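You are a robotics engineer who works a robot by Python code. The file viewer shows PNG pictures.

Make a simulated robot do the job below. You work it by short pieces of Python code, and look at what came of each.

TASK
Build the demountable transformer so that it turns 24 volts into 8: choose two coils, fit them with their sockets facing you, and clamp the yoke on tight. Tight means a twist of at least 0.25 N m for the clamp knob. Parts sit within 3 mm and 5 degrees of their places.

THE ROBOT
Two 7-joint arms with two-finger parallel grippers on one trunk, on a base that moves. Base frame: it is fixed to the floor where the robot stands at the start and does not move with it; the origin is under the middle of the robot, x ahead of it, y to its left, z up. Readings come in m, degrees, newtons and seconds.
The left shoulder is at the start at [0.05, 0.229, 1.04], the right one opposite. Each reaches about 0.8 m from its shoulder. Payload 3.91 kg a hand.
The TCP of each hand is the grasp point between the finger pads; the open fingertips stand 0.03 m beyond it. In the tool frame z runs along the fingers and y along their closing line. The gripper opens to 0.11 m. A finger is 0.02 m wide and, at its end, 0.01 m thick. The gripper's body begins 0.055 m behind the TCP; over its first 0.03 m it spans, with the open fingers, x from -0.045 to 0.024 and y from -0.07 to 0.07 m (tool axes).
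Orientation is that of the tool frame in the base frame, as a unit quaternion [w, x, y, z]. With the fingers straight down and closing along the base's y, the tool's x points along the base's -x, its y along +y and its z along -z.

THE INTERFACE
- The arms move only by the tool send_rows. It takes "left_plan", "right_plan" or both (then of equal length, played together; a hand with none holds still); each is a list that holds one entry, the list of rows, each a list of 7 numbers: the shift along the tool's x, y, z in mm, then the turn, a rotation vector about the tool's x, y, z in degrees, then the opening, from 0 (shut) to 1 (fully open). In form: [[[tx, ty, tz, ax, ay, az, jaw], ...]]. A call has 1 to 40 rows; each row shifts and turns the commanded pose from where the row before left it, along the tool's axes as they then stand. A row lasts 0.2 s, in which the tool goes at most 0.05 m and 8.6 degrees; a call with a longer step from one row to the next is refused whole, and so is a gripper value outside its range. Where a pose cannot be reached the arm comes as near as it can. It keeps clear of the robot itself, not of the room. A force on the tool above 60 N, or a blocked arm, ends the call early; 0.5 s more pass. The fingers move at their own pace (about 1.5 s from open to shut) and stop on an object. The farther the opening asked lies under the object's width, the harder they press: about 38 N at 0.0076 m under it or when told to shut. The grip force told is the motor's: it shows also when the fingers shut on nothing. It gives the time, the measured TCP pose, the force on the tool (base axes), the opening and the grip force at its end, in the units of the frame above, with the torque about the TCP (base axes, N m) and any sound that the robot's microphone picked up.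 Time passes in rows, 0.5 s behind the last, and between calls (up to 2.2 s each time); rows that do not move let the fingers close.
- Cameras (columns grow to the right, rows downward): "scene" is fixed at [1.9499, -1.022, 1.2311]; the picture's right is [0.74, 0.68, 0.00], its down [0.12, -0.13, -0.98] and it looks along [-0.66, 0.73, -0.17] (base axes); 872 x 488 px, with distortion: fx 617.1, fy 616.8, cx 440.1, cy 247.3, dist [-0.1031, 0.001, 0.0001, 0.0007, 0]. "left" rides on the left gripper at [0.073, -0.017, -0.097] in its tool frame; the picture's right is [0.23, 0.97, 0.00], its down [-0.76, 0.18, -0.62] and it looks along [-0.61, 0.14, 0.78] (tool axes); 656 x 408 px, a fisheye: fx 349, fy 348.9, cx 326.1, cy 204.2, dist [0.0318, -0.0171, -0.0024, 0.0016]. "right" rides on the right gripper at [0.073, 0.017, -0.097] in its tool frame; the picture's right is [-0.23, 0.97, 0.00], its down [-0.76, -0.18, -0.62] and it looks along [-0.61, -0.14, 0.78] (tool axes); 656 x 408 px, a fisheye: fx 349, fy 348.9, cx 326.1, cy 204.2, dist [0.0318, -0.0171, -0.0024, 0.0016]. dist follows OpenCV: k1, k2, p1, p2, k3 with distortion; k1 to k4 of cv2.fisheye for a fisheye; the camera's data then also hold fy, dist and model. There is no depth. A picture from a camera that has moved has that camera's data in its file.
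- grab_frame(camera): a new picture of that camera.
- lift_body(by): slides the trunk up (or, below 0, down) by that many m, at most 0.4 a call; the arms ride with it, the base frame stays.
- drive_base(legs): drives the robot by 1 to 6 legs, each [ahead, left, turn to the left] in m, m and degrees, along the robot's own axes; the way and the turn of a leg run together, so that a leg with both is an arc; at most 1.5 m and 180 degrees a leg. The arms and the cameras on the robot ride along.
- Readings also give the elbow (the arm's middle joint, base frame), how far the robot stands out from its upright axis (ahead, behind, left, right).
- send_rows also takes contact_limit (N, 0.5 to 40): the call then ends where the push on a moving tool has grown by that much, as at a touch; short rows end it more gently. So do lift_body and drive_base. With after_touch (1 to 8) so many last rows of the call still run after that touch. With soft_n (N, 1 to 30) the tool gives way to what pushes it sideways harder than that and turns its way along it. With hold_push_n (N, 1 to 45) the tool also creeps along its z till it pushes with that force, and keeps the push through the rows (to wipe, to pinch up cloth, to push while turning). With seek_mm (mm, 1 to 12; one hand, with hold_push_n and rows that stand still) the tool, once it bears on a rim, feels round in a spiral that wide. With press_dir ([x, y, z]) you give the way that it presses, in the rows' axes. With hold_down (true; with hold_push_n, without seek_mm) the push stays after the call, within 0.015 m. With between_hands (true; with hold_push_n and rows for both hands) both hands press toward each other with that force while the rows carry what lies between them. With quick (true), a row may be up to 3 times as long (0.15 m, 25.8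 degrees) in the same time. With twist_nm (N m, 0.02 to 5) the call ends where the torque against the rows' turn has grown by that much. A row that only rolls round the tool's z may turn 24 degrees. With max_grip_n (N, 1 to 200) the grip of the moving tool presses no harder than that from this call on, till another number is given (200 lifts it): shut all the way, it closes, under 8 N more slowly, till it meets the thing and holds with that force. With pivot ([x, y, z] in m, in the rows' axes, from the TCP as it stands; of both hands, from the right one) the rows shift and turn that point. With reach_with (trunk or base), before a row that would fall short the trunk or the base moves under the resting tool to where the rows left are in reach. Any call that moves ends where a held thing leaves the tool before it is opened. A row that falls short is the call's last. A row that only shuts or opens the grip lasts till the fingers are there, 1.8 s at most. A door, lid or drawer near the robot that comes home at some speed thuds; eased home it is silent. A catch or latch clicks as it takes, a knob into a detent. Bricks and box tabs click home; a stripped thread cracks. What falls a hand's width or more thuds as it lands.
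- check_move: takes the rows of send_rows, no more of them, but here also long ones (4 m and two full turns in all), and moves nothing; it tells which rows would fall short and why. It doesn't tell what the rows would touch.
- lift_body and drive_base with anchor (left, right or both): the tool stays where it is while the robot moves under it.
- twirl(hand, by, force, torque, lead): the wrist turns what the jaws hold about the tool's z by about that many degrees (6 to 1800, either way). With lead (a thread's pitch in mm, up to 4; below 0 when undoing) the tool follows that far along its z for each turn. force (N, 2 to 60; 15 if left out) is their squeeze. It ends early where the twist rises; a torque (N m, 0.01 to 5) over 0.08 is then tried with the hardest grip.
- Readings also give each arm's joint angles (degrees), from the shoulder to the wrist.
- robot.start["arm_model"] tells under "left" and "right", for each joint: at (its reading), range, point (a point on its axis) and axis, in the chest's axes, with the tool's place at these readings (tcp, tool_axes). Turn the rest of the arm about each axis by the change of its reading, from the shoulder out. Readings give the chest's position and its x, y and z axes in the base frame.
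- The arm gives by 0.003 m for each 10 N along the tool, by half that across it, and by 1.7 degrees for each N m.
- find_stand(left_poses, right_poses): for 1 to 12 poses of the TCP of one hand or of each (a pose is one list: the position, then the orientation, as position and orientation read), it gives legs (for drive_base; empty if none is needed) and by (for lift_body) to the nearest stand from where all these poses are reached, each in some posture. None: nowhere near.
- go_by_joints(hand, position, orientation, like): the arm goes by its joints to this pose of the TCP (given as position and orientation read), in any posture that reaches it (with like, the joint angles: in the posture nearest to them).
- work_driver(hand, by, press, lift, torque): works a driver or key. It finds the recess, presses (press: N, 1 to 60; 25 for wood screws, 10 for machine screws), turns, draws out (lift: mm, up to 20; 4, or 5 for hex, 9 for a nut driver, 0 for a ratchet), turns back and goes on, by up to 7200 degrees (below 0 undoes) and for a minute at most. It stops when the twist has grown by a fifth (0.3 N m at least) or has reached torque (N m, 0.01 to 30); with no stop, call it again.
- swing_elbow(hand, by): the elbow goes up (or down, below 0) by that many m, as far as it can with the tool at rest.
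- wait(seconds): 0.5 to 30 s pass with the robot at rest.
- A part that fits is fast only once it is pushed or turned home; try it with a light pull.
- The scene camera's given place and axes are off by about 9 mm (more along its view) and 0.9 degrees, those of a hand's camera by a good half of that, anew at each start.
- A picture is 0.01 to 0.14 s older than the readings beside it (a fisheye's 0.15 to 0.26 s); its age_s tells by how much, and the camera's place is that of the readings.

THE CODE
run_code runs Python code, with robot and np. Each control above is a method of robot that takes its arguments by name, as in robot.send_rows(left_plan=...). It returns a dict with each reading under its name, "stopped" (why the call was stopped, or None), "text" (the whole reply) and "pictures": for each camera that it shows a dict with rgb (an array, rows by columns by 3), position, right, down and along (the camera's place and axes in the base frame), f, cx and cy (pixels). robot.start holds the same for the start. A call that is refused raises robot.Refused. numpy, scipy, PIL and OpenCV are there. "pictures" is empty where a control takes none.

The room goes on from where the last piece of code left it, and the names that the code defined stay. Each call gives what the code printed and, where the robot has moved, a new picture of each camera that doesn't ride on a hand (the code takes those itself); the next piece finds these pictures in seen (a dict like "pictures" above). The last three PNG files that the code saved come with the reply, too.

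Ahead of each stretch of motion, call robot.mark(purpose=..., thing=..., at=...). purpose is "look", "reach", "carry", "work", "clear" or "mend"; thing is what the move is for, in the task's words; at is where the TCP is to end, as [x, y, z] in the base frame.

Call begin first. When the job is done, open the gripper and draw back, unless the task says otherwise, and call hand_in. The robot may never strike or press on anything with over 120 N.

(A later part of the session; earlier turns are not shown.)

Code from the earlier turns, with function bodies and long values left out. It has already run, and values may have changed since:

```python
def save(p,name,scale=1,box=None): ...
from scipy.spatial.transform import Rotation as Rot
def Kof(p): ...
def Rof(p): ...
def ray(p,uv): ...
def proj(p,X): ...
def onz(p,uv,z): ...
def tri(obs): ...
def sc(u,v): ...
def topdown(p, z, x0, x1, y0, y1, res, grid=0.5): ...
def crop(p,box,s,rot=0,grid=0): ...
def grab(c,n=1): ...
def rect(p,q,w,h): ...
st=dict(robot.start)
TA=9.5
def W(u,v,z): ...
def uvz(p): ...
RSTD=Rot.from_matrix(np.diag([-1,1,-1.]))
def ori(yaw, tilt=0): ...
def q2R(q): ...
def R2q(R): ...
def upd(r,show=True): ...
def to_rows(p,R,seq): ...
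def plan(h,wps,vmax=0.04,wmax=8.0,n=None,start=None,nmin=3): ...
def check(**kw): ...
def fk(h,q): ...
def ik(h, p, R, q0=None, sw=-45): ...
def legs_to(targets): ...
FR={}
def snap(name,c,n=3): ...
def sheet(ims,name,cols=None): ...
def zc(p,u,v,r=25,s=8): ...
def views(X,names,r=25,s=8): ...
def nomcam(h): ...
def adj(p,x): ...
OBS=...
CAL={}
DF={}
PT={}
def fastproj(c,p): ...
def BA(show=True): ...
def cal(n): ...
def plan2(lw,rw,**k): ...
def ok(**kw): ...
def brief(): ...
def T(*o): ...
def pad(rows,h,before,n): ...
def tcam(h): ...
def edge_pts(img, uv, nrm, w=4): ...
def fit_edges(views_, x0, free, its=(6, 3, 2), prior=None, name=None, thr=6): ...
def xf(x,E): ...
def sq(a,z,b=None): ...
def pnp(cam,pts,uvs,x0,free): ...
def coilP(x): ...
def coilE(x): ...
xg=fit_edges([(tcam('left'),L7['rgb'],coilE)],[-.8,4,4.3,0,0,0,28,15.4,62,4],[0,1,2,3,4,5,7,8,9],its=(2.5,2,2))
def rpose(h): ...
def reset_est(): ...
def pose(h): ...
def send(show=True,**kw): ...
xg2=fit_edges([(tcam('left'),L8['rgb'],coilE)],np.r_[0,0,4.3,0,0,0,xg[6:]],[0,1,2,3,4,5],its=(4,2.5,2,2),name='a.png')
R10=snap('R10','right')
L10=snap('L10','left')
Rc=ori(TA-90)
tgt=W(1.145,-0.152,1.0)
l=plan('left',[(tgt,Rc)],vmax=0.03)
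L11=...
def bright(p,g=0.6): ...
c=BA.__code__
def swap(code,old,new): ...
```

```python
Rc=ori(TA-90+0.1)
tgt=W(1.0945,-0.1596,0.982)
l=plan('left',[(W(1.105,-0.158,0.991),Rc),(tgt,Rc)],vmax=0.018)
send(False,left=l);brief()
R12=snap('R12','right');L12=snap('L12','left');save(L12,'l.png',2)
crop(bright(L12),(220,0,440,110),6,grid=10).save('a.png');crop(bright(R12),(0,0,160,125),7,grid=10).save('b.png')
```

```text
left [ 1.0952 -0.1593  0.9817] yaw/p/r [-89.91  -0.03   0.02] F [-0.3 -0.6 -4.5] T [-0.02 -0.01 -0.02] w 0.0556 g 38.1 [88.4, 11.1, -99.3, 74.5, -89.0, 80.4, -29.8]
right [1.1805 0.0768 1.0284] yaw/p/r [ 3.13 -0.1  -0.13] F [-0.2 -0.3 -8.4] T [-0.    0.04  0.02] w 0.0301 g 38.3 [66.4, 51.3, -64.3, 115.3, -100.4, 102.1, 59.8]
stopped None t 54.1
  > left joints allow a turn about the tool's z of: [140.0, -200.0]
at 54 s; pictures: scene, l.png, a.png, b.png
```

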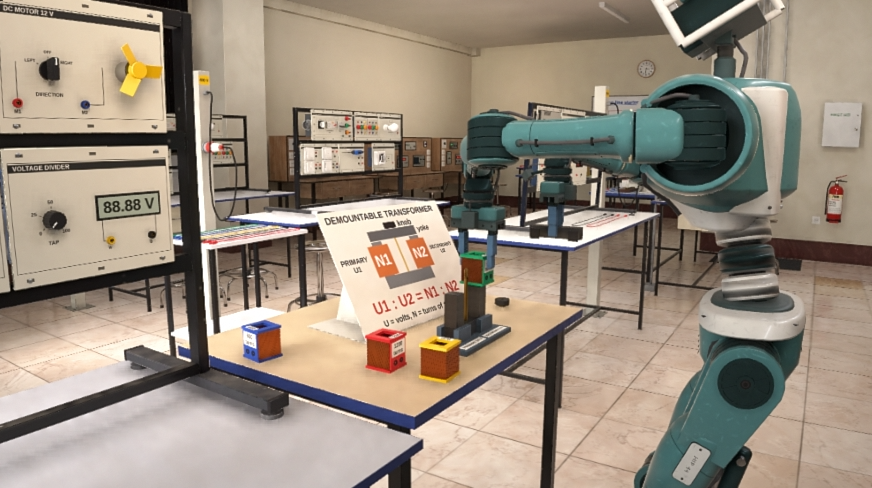

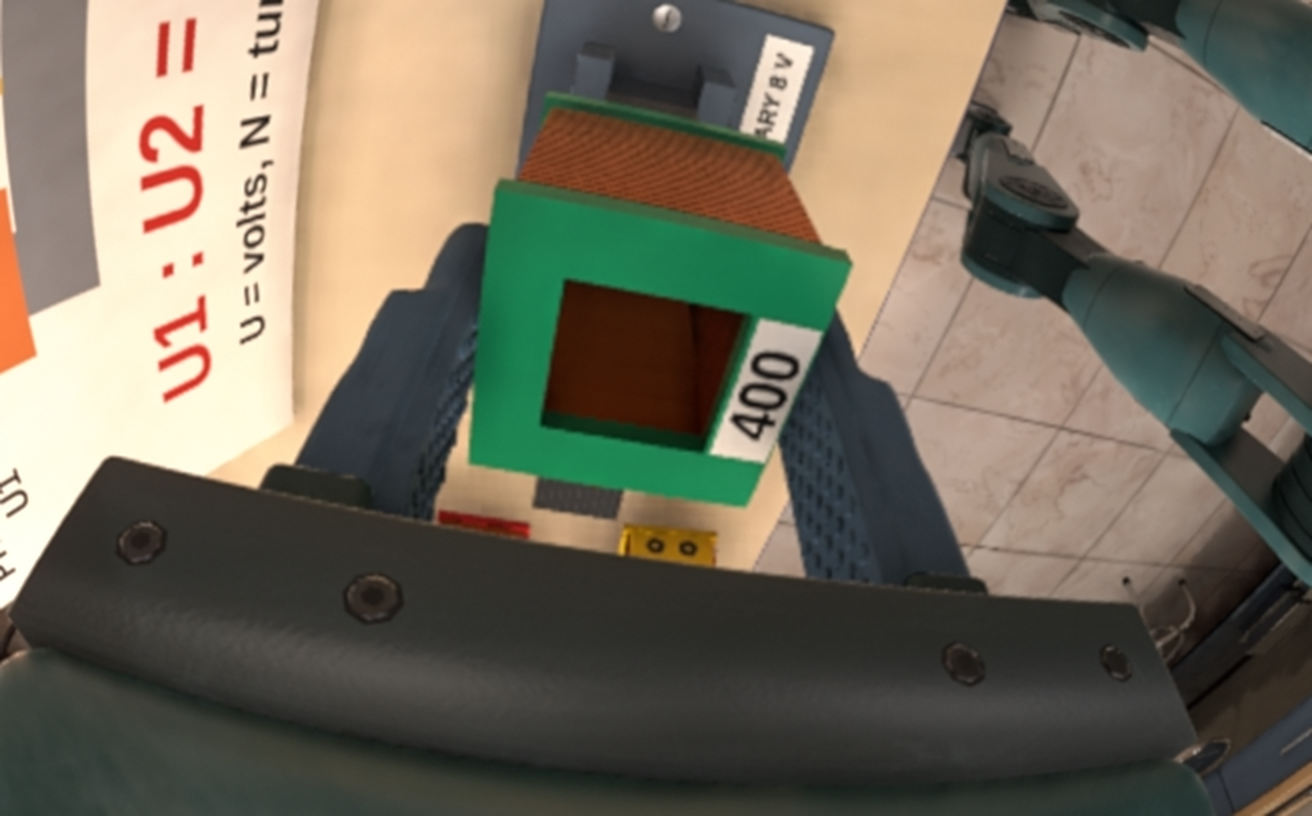

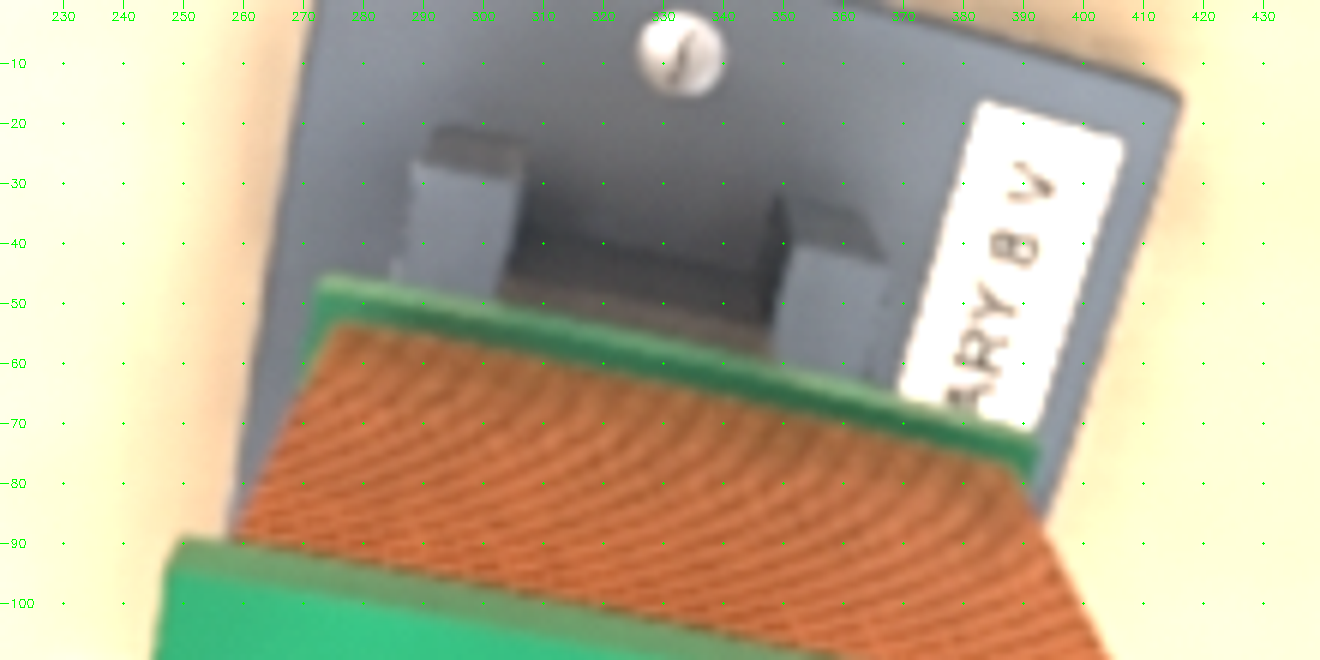

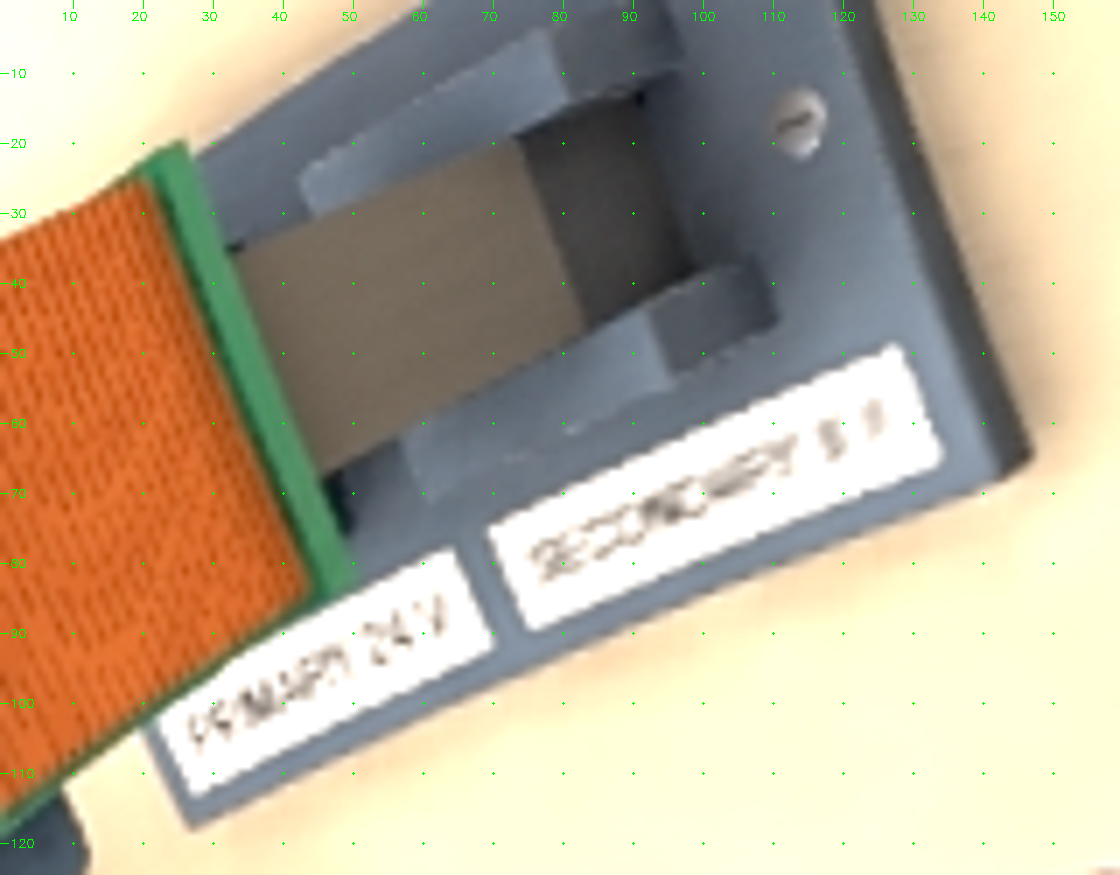

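```python
for k,uv in {'scr+':(333,8.4),'secB':(382.7,15.7),'secF':(407,22.8),'seatB':(288.6,26.3),'seatF':(366.8,43.3),'l1B-':(266,252.3),'l1F-':(307.5,258.7)}.items(): OBS[k]['L12']=uv
BA(False);print(DF['L12'].round(2))
def toolpose(n):
    h=FR[n]['cam'];c=cal(n);t=tcam(h);R=Rof(c)@Rof(t).T;return c['position']-R@t['position'],Rot.from_matrix(R)
p,R=toolpose('L12');print(uvz(p),(R*RSTD.inv()).as_euler('ZYX',degrees=True)-[TA,0,0])
for k in ['l2B+','l2F+','l2B-','l2F-','l1B-','l1F-','seatB','seatF','scr+','scr-','rod']: print(k,(R.inv().apply(PT[k]-p)*1000).round(1),uvz(PT[k]))
print('coil bottom corners',[(R.inv().apply(onz(adj(FR['R12'],CAL['right']+DF['R10']),uv,p[2]-0.067)-p)*1000).round(1) for uv in [(26,19.5),(50.5,83)]])
zc(bright(L12),287,250,35,10).save('a.png')
```

```text
left [ 1.77  1.88  6.68 -0.14  0.23  0.47] [0.21 0.63 0.95 0.11 0.08 0.06]
right [-1.55  4.13 -1.87 -0.17 -0.09  0.01] [0.24 0.65 0.98 0.11 0.09 0.06]
scene [-0.68  6.39 23.13  0.14  0.15 -0.33] [3.21 4.27 2.9  0.23 0.17 0.22]
g [  9.5   0.6  30.   22.8  25.2  45.9 -63.7 -63.7] cost 50.694673357495006
L1 {'gFL': [0.6, 1.4], 'bFL': [0.9, 0.4]}
S {'signR': [-1.6, 0.0]}
left 0.3
right 0.5
[-0.44  0.08 -0.97  0.05 -0.07 -0.09]
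[ 1.0952 -0.159   0.9827] [-89.9316  -0.0606  -0.029 ]
l2B+ [ 13.1 -15.6  73.6] [ 1.0795 -0.1461  0.9091]
l2F+ [13.9 14.  72.5] [ 1.1091 -0.1452  0.9102]
l2B- [-15.1 -15.7  72.8] [ 1.0795 -0.1743  0.9099]
l2F- [-15.2  14.2  71.8] [ 1.1093 -0.1743  0.9109]
l1B- [-110.   -14.2   71. ] [ 1.0811 -0.2692  0.9118]
l1F- [-110.7   15.    71.8] [ 1.1103 -0.2698  0.911 ]
seatB [ 24.5 -27.3 142.2] [ 1.0678 -0.1347  0.8405]
seatF [ 24.5  26.  142.3] [ 1.1211 -0.1347  0.8403]
scr+ [ 39.5  -0.2 170.9] [ 1.0948 -0.1197  0.8117]
scr- [-135.6   -0.4  171. ] [ 1.0948 -0.2948  0.8118]
rod [-48.3  -1.5  27.1] [ 1.0937 -0.2074  0.9557]
coil bottom corners [array([ 29.2, -27. ,  67. ]), array([28.6, 28.6, 67. ])]
at 54 s; pictures: a.png
```

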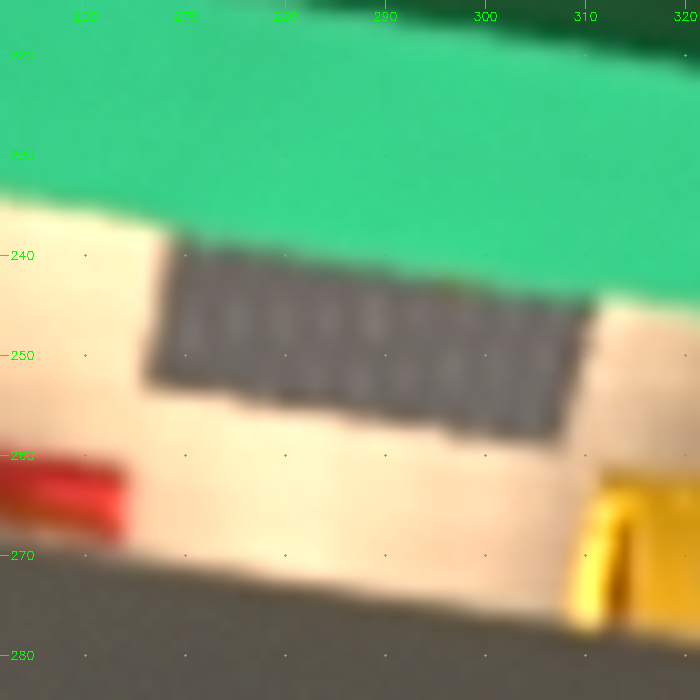

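```python
rows=[[-0.9,-0.7,1.5,0,0,-0.15,0]]+[[0,0,d,0,0,0,0] for d in [2,2,2,2,3,4]+[5]*10+[4,3,2,1.5]]
print(sum(r[2] for r in rows))
send(False,left=rows,contact_limit=8);brief()
R13=snap('R13','right');L13=snap('L13','left');S13=snap('S13','scene');save(L13,'l.png',2)
sheet([crop(bright(R13),(0,0,160,125),5,grid=10),crop(S13,(420,240,530,365),5)],'b.png')
```

```text
77.0
left [ 1.095  -0.1596  0.906 ] yaw/p/r [-89.82   0.     0.1 ] F [ 5.5 -0.4  1.2] T [-0.22  0.14  0.09] w 0.0556 g 37.5 [81.1, 9.0, -102.6, 69.0, -93.2, 73.9, -31.7]
right [1.181  0.0763 1.0285] yaw/p/r [ 3.13 -0.1  -0.13] F [ 0.1  0.5 -7.5] T [-0.   -0.02  0.  ] w 0.0301 g 37.9 [66.4, 51.3, -64.3, 115.3, -100.4, 102.1, 59.8]
stopped None t 58.6
  > left joints allow a turn about the tool's z of: [140.0, -200.0]
at 59 s; pictures: scene, l.png, b.png
```

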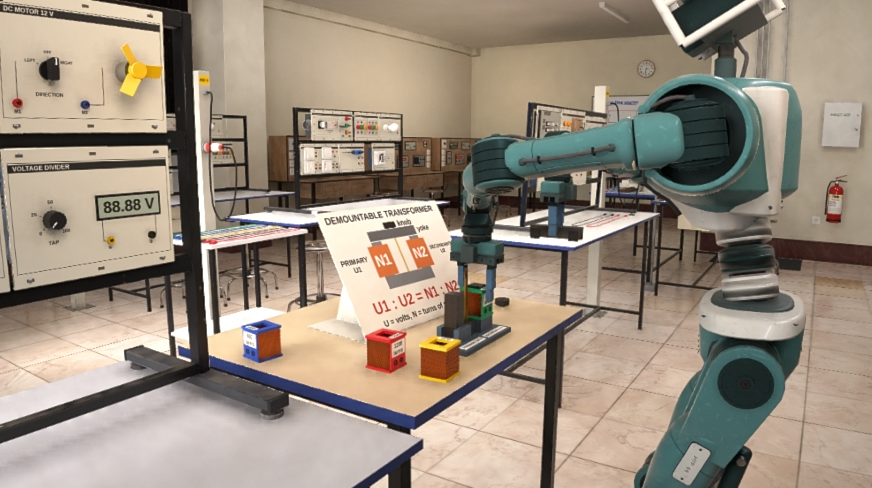

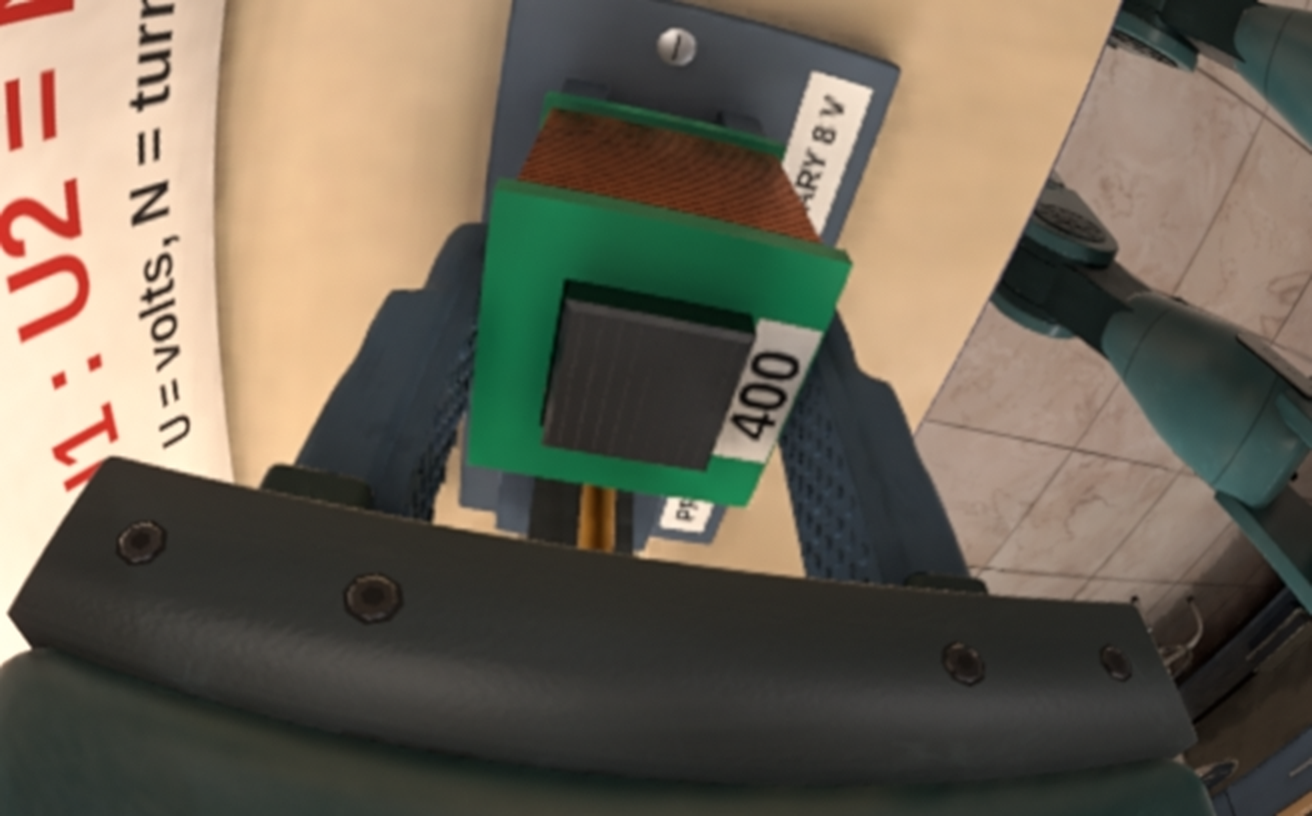

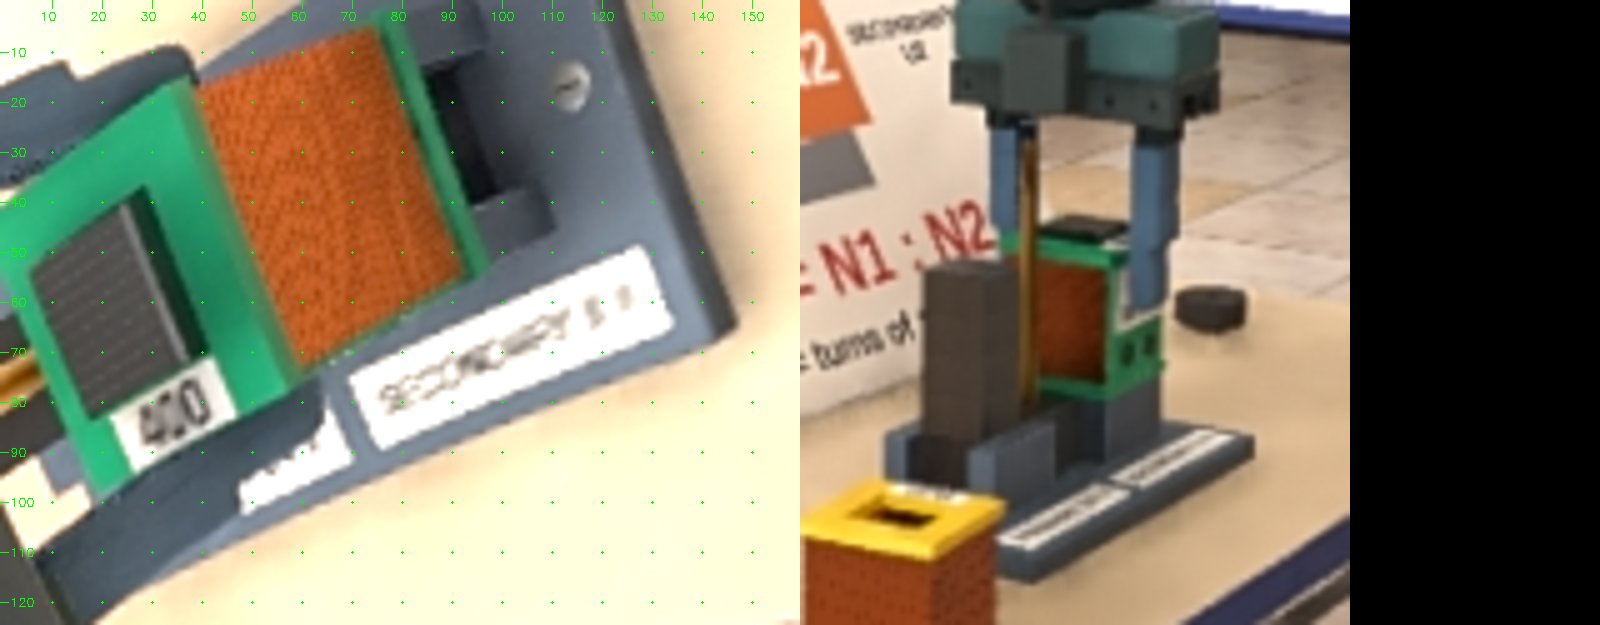

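```python
p0=pose('left')[0]
robot.mark(purpose='clear',thing='400-turn coil',at=(p0+[0,0,0.05]).tolist())
send(False,left=[[0,0,0,0,0,0,0.74]])
Rr_=ori(TA-90+2.3);rp=W(1.0545,-0.4325,0.866)
l=plan('left',[(p0+W(0,-0.01,0.05),Rc),(W(1.085,-0.28,0.975),Rc),(rp+W(0,0.008,0.06),Rr_)],vmax=0.04)
if ok(left=l):
    robot.mark(purpose='reach',thing='1200-turn coil',at=rp.tolist())
    send(False,left=l);brief()
    L14=snap('L14','left');R14=snap('R14','right');save(L14,'l.png',2)
    xr=fit_edges([(tcam('left'),L14['rgb'],coilE)],np.r_[-8,0,64,0,0,0,xg[6:]],[0,1,2,5],its=(6,4,2.5,2,2),name='a.png')
```

```text
every row is in reach [11]
left [ 1.0544 -0.4248  0.9255] yaw/p/r [-87.82   0.04  -0.08] F [ 0.1 -0.1  0.5] T [-0.01  0.01 -0.02] w 0.0815 g 0.1 [82.2, 37.9, -99.8, 67.1, -90.1, 74.0, -61.6]
right [1.1803 0.0766 1.0288] yaw/p/r [ 3.13 -0.1  -0.13] F [ 0.2  0.5 -7.9] T [ 0.01 -0.    0.02] w 0.0301 g 37.9 [66.4, 51.3, -64.3, 115.3, -100.4, 102.1, 59.8]
stopped None t 63.4
  > left joints allow a turn about the tool's z of: [110.0, -230.0]
fit [-10.06   0.52  61.85   0.     0.    -0.04  28.    15.35  63.86   5.48] med res 0.21
at 63 s; pictures: scene, l.png, a.png
```

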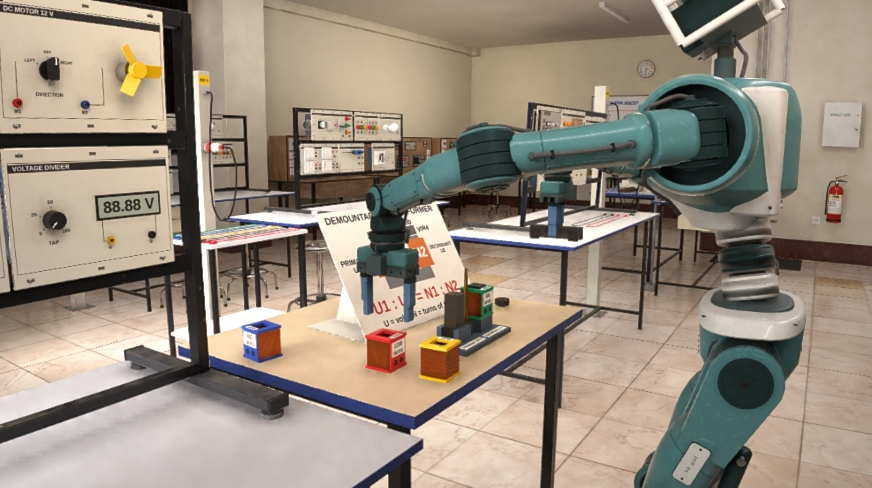

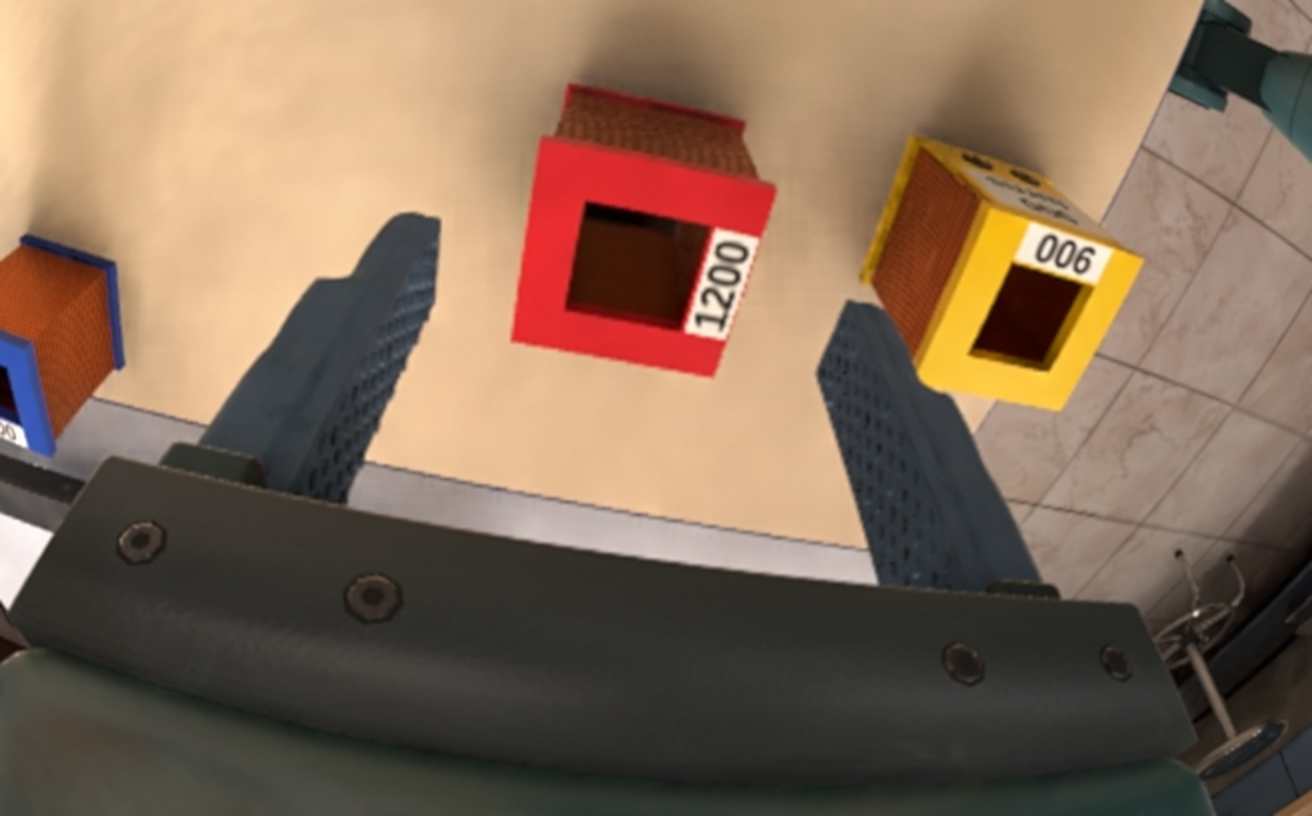

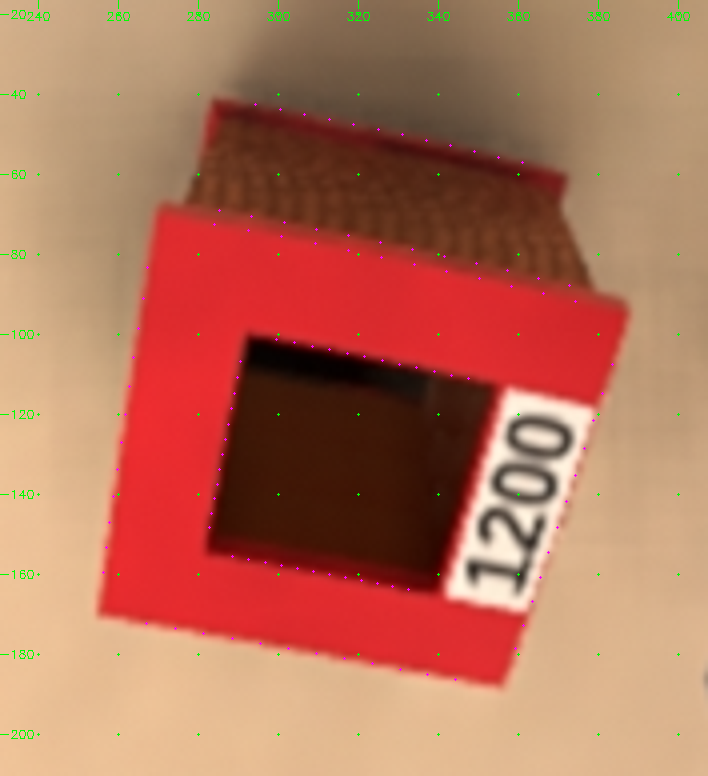

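```python
p,R=pose('left');g=p+R.apply(np.array([xr[0],xr[1],xr[2]-3.5])*1e-3)
send(False,left=plan('left',[(g+[0,0,0.03],R),(g,R)],vmax=0.022)+[[0,0,0,0,0,0,0.0]]);brief()
L15=snap('L15','left')
xr2=fit_edges([(tcam('left'),L15['rgb'],coilE)],np.r_[0,0,3.5,0,0,0,xg[6:]],[0,1,2,3,4,5],its=(5,3,2,2),name='a.png')
if 0.053<st['left_gripper_width']<0.058 and abs(xr2[0])<4:
    tgt=W(1.0953,-0.2549,0.982)
    l=plan('left',[(g+[0,0,0.05],R),(W(1.075,-0.35,0.995),Rc),(W(1.093,-0.27,0.995),Rc),(tgt,Rc)],vmax=0.03)
    if ok(left=l):
        robot.mark(purpose='carry',thing='1200-turn coil',at=W(1.0953,-0.2549,0.906).tolist())
        send(False,left=l);brief()
        L16=snap('L16','left');R16=snap('R16','right');save(L16,'l.png',2)
        xr3=fit_edges([(tcam('left'),L16['rgb'],coilE)],xr2,[0,1,2,3,4,5],its=(3,2,2),name='a.png')
        crop(bright(L16),(220,0,440,110),6,grid=10).save('b.png')
```

```text
left [ 1.0548 -0.4351  0.8669] yaw/p/r [-87.74   0.03  -0.11] F [ 1.   0.  -0.1] T [ 0.05  0.02 -0.03] w 0.0557 g 38.4 [76.1, 35.4, -100.2, 60.3, -91.1, 68.4, -64.9]
right [1.1801 0.0767 1.0289] yaw/p/r [ 3.13 -0.1  -0.13] F [-0.2 -0.3 -8.3] T [0.   0.02 0.02] w 0.0301 g 38.2 [66.4, 51.3, -64.3, 115.3, -100.4, 102.1, 59.8]
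stopped None t 66.3
  > left joints allow a turn about the tool's z of: [100.0, -230.0]
fit [ 0.19 -0.08  3.75  0.04 -0.01 -0.01 28.   15.35 63.86  5.48] med res 0.2
every row is in reach [12]
left [ 1.0954 -0.2539  0.9823] yaw/p/r [-89.88  -0.13  -0.09] F [ 0.5  0.4 -4.4] T [-0.   -0.02  0.02] w 0.0557 g 37.6 [89.4, 25.7, -100.1, 83.2, -89.7, 79.7, -35.6]
right [1.1799 0.0767 1.0289] yaw/p/r [ 3.13 -0.1  -0.13] F [ 0.2 -0.  -7.5] T [0.01 0.02 0.01] w 0.0301 g 37.7 [66.5, 51.3, -64.2, 115.3, -100.3, 102.2, 59.9]
stopped None t 69.2
  > left joints allow a turn about the tool's z of: [130.0, -200.0]
fit [ 0.3  -0.06  3.61  0.39  0.21  0.09 28.   15.35 63.86  5.48] med res 0.21
at 69 s; pictures: scene, l.png, a.png, b.png
```

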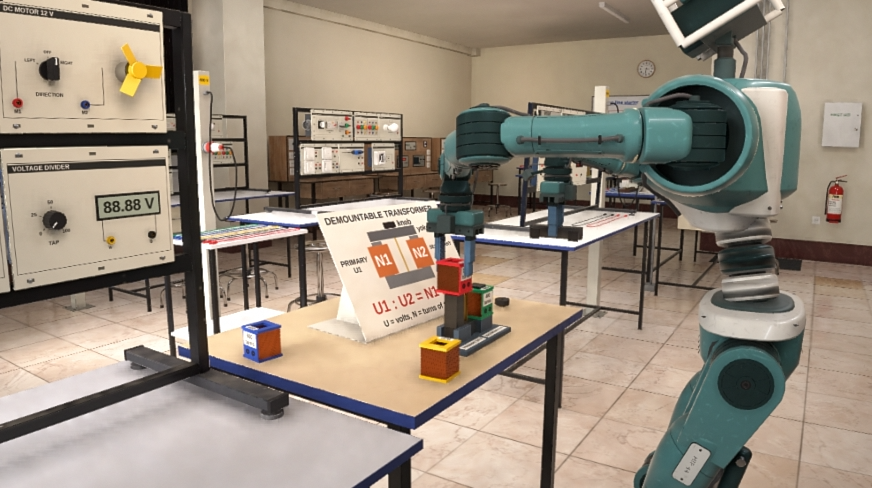

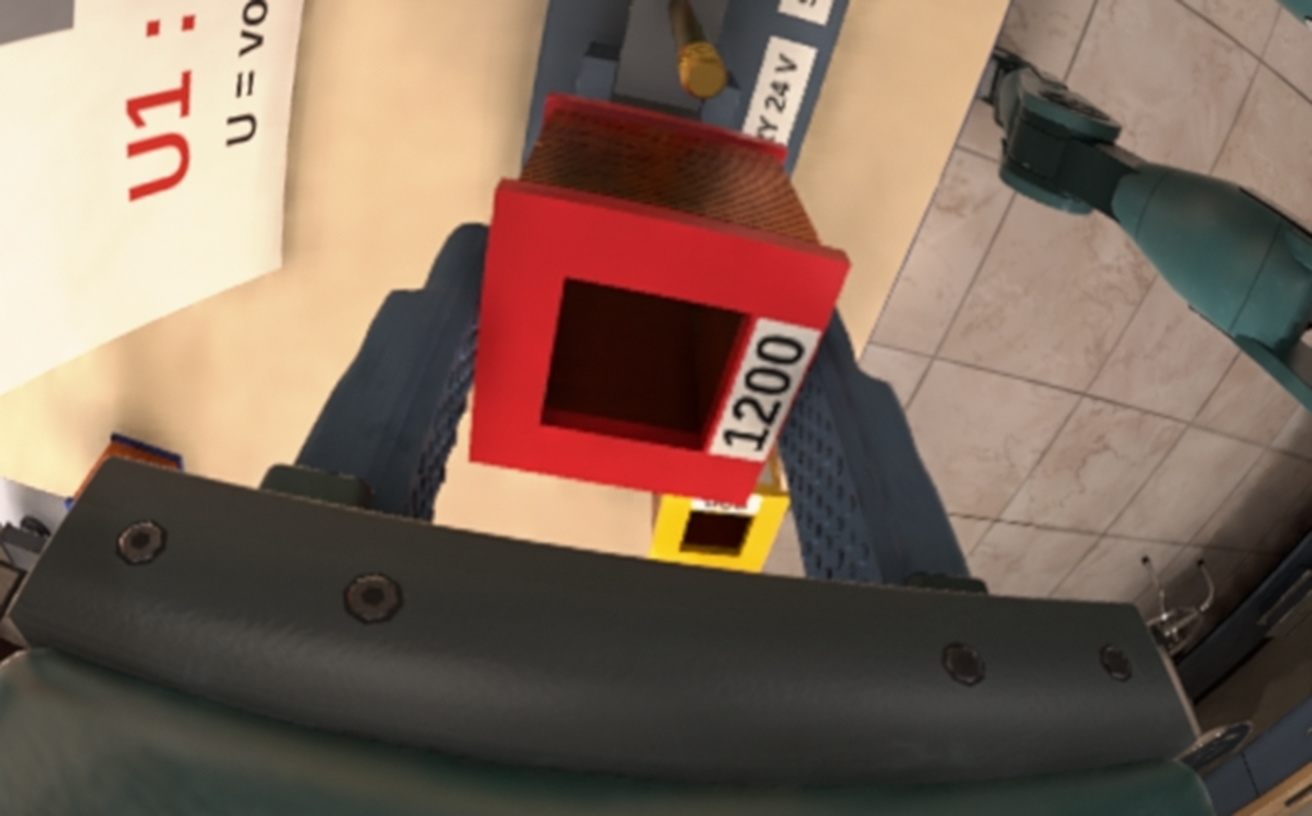

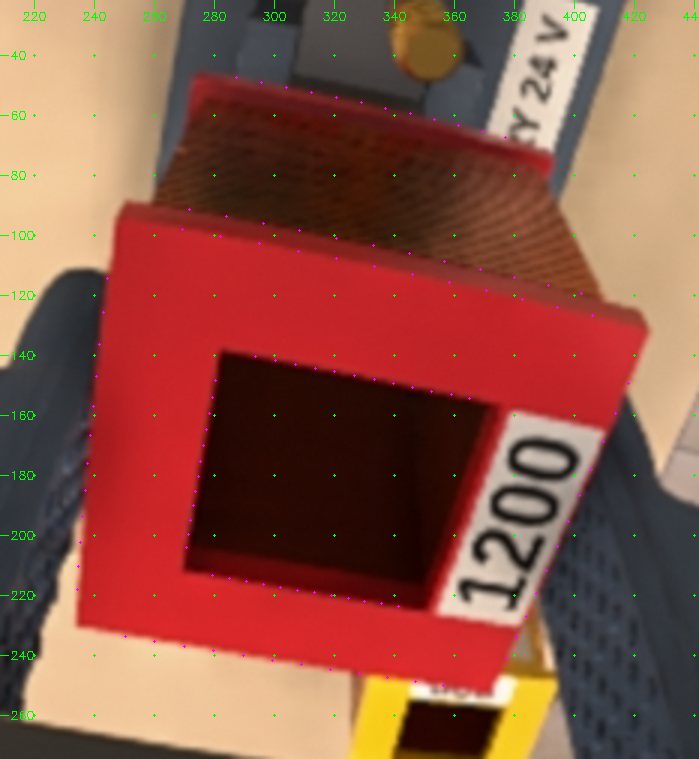

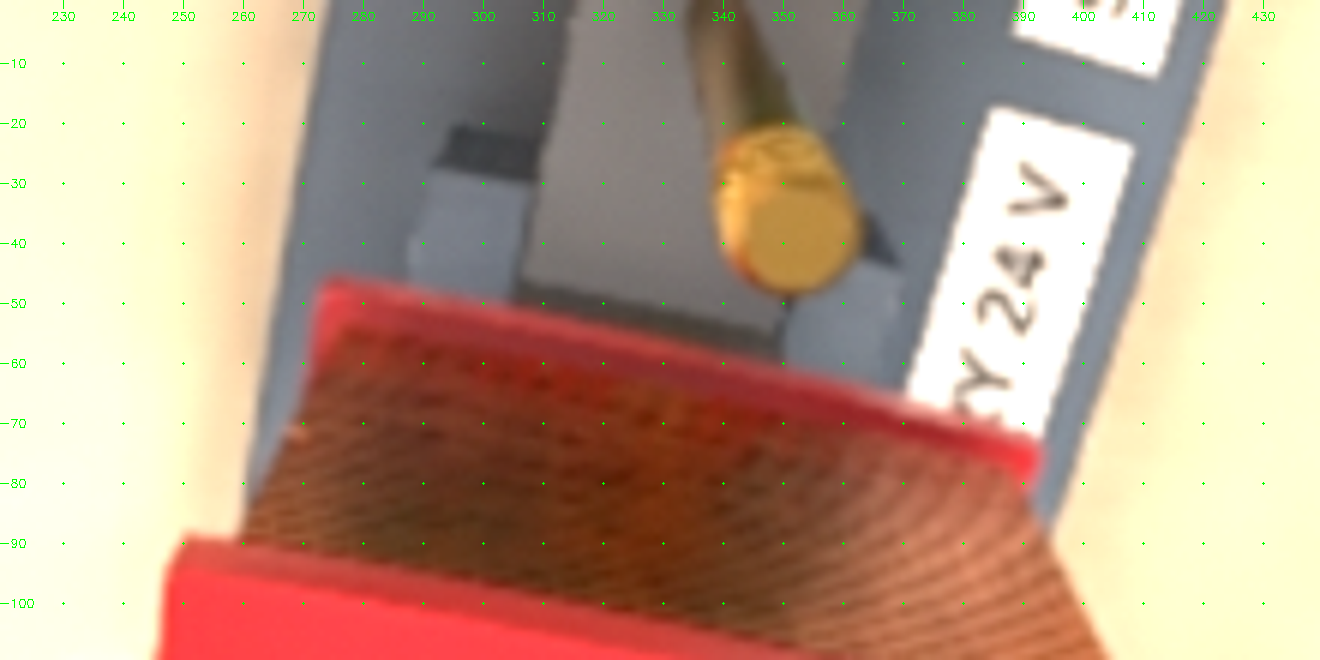

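```python
print([(onz(tcam('left'),uv,z)*1000).round(1) for uv,z in [((291.3,27),.1422),((369.8,44.2),.1422),((351.5,39.3),.025)]])
rows=[[-0.8,0.9,1.5,0,0,-0.1,0]]+[[0,0,d,0,0,0,0] for d in [2,2,2,2,3,4]]+[[0,0.05,5,0,0,0,0]]*10+[[0,0,d,0,0,0,0] for d in [4,3,2,1.5]]
send(False,left=rows,contact_limit=8);brief()
L17=snap('L17','left');S17=snap('S17','scene');save(L17,'l.png',2)
crop(S17,(410,230,530,365),6).save('b.png')
```

```text
[array([ 24.4, -25.4, 142.2]), array([ 24.5,  27.7, 142.2]), array([46.4,  0.5, 25. ])]
left [ 1.0963 -0.2559  0.9098] yaw/p/r [-89.93  -0.15  -0.17] F [ 0.2 -0.2 -3.6] T [ 0.02 -0.    0.01] w 0.0557 g 38.2 [82.1, 24.1, -102.9, 79.1, -94.5, 72.9, -36.6]
right [1.1798 0.0768 1.0289] yaw/p/r [ 3.13 -0.1  -0.13] F [-0.  -0.2 -7.5] T [ 0.    0.   -0.01] w 0.0301 g 37.8 [66.5, 51.3, -64.2, 115.3, -100.2, 102.2, 59.9]
stopped stopped in row 21 (left hand): the force on the tool changed by as much as was asked; the commanded pose now lies on the row's line, as far along as the tool got t 74.2
  > left joints allow a turn about the tool's z of: [130.0, -210.0]
  > stopped in row 21 (left hand): the force on the tool changed by as much as was asked; the commanded pose now lies on the row's line, as far along as the tool got
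at 74 s; pictures: scene, l.png, b.png
```

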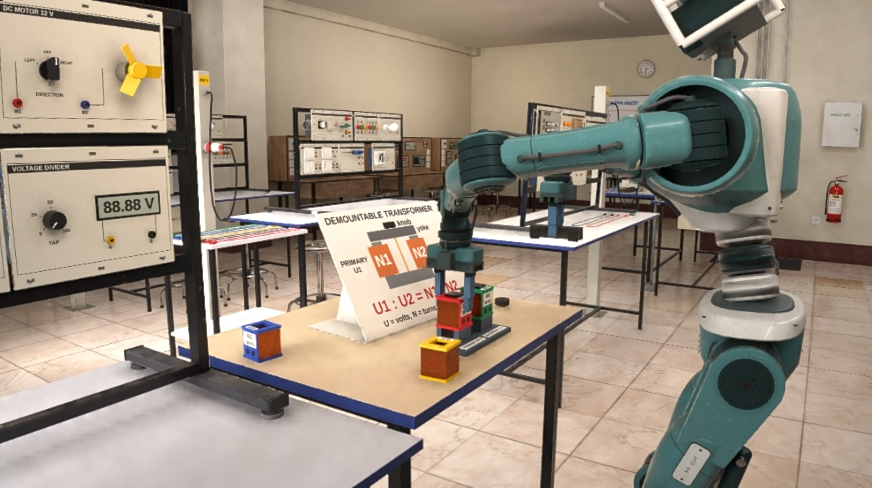

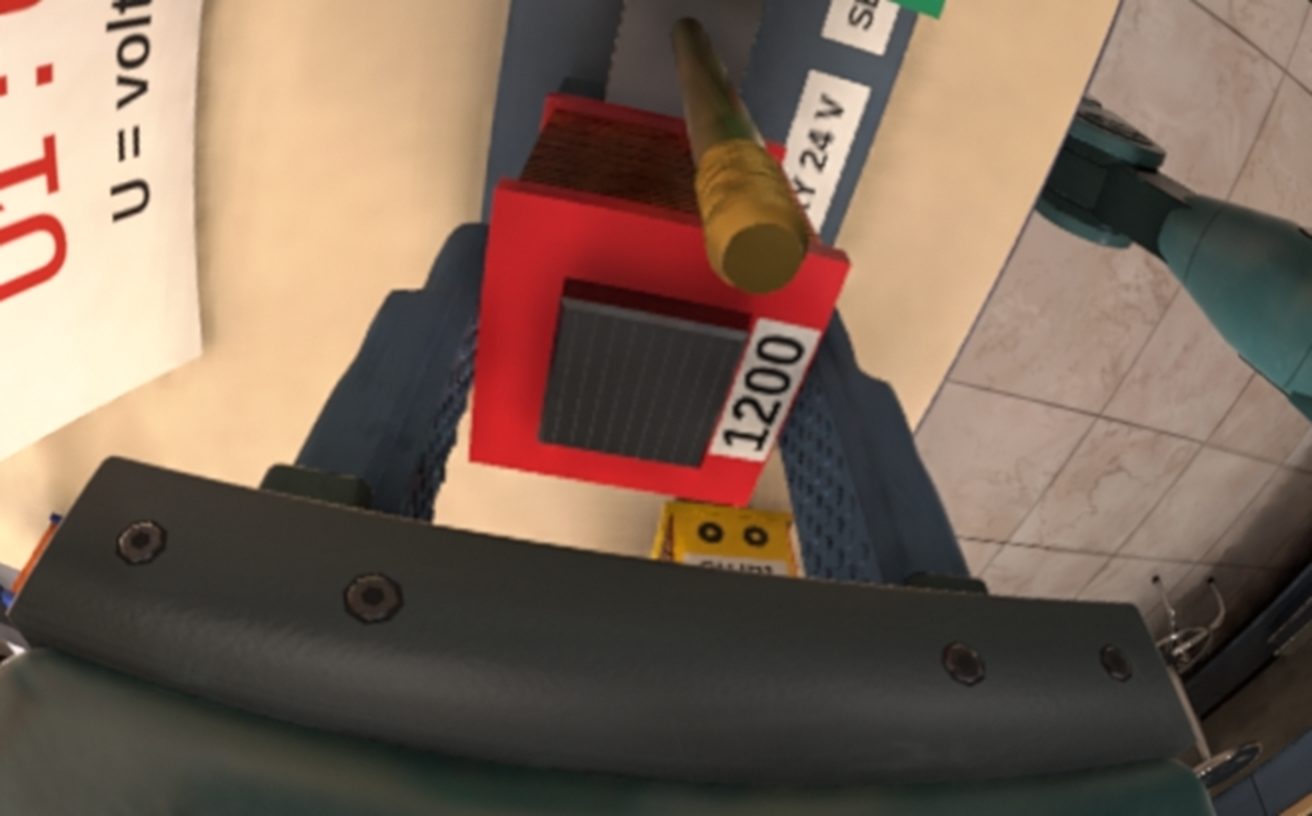

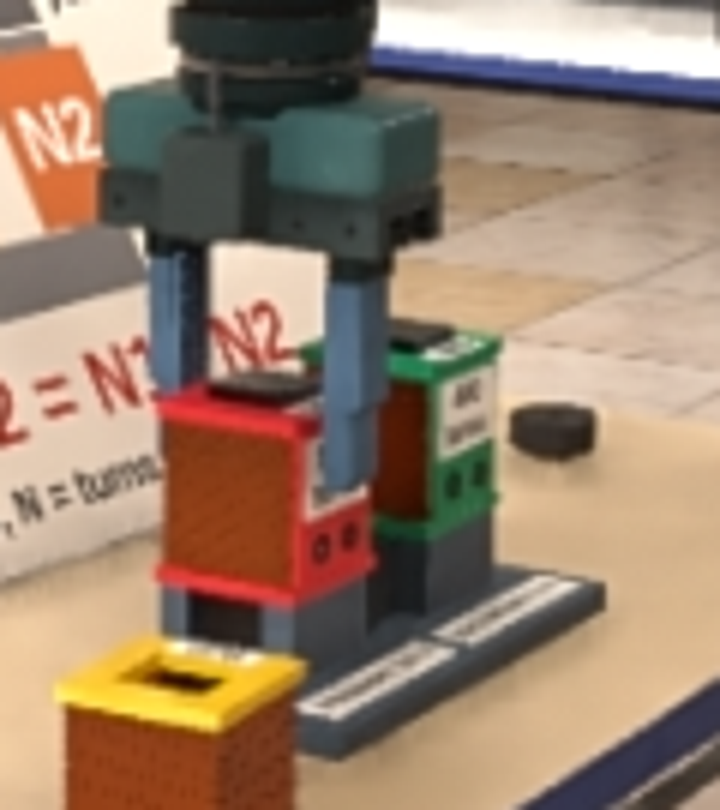

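```python
park=W(1.225,-0.37,1.0);Rp=ori(TA-180+128,80)
robot.mark(purpose='clear',thing='1200-turn coil',at=park.tolist())
send(False,left=[[0,0,1.0,0,0,0,0],[0,0,0,0,0,0,0.74]]);brief()
p0,R0_=pose('left')
l=plan('left',[(p0+W(0,-0.012,0.06),R0_),(W(1.14,-0.36,1.01),ori(TA-180+100,20)),(park,Rp)],vmax=0.035)
Ryk=ori(TA+90+0.15)
r=plan('right',[(W(1.122,-0.192,1.015),Ryk)],vmax=0.035)
n=max(len(l),len(r)+5);pl=dict(left=pad(l,'left',0,n),right=pad(r,'right',5,n))
if ok(**pl):
    robot.mark(purpose='carry',thing='yoke',at=W(1.095,-0.2075,0.946).tolist())
    send(False,**pl);brief()
    L18=snap('L18','left');R18=snap('R18','right');save(L18,'l.png',2);save(R18,'r.png',2)
```

```text
left [ 1.0974 -0.255   0.9084] yaw/p/r [-89.93  -0.19  -0.14] F [ 0.1 -0.7 -0.2] T [ 0.   -0.05  0.02] w 0.0817 g 0.0 [82.0, 24.1, -103.0, 79.2, -94.6, 72.8, -36.6]
right [1.1798 0.0768 1.0289] yaw/p/r [ 3.13 -0.1  -0.13] F [ 0.5  1.  -7.2] T [ 0.01 -0.    0.01] w 0.0301 g 37.8 [66.5, 51.3, -64.3, 115.3, -100.3, 102.2, 59.9]
stopped None t 75.2
  > left joints allow a turn about the tool's z of: [130.0, -210.0]
every row is in reach [18, 18]
left [ 1.2251 -0.3698  0.9994] yaw/p/r [-51.73  79.99   0.34] F [-0.   1.1 -0.5] T [ 0.02 -0.02  0.  ] w 0.0817 g 0.1 [29.9, 83.8, -70.1, 117.6, 26.9, 25.7, -148.8]
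right [ 1.1224 -0.192   1.0155] yaw/p/r [90.15 -0.03  0.02] F [-0.7  0.3 -7.5] T [-0.02  0.01 -0.03] w 0.0301 g 38.4 [77.9, 2.3, -78.8, 72.7, -104.9, 96.4, -18.5]
stopped None t 79.9
  > left joints allow a turn about the tool's z of: [100.0, -330.0]
  > right joints allow a turn about the tool's z of: [200.0, -150.0]
at 80 s; pictures: scene, l.png, r.png
```

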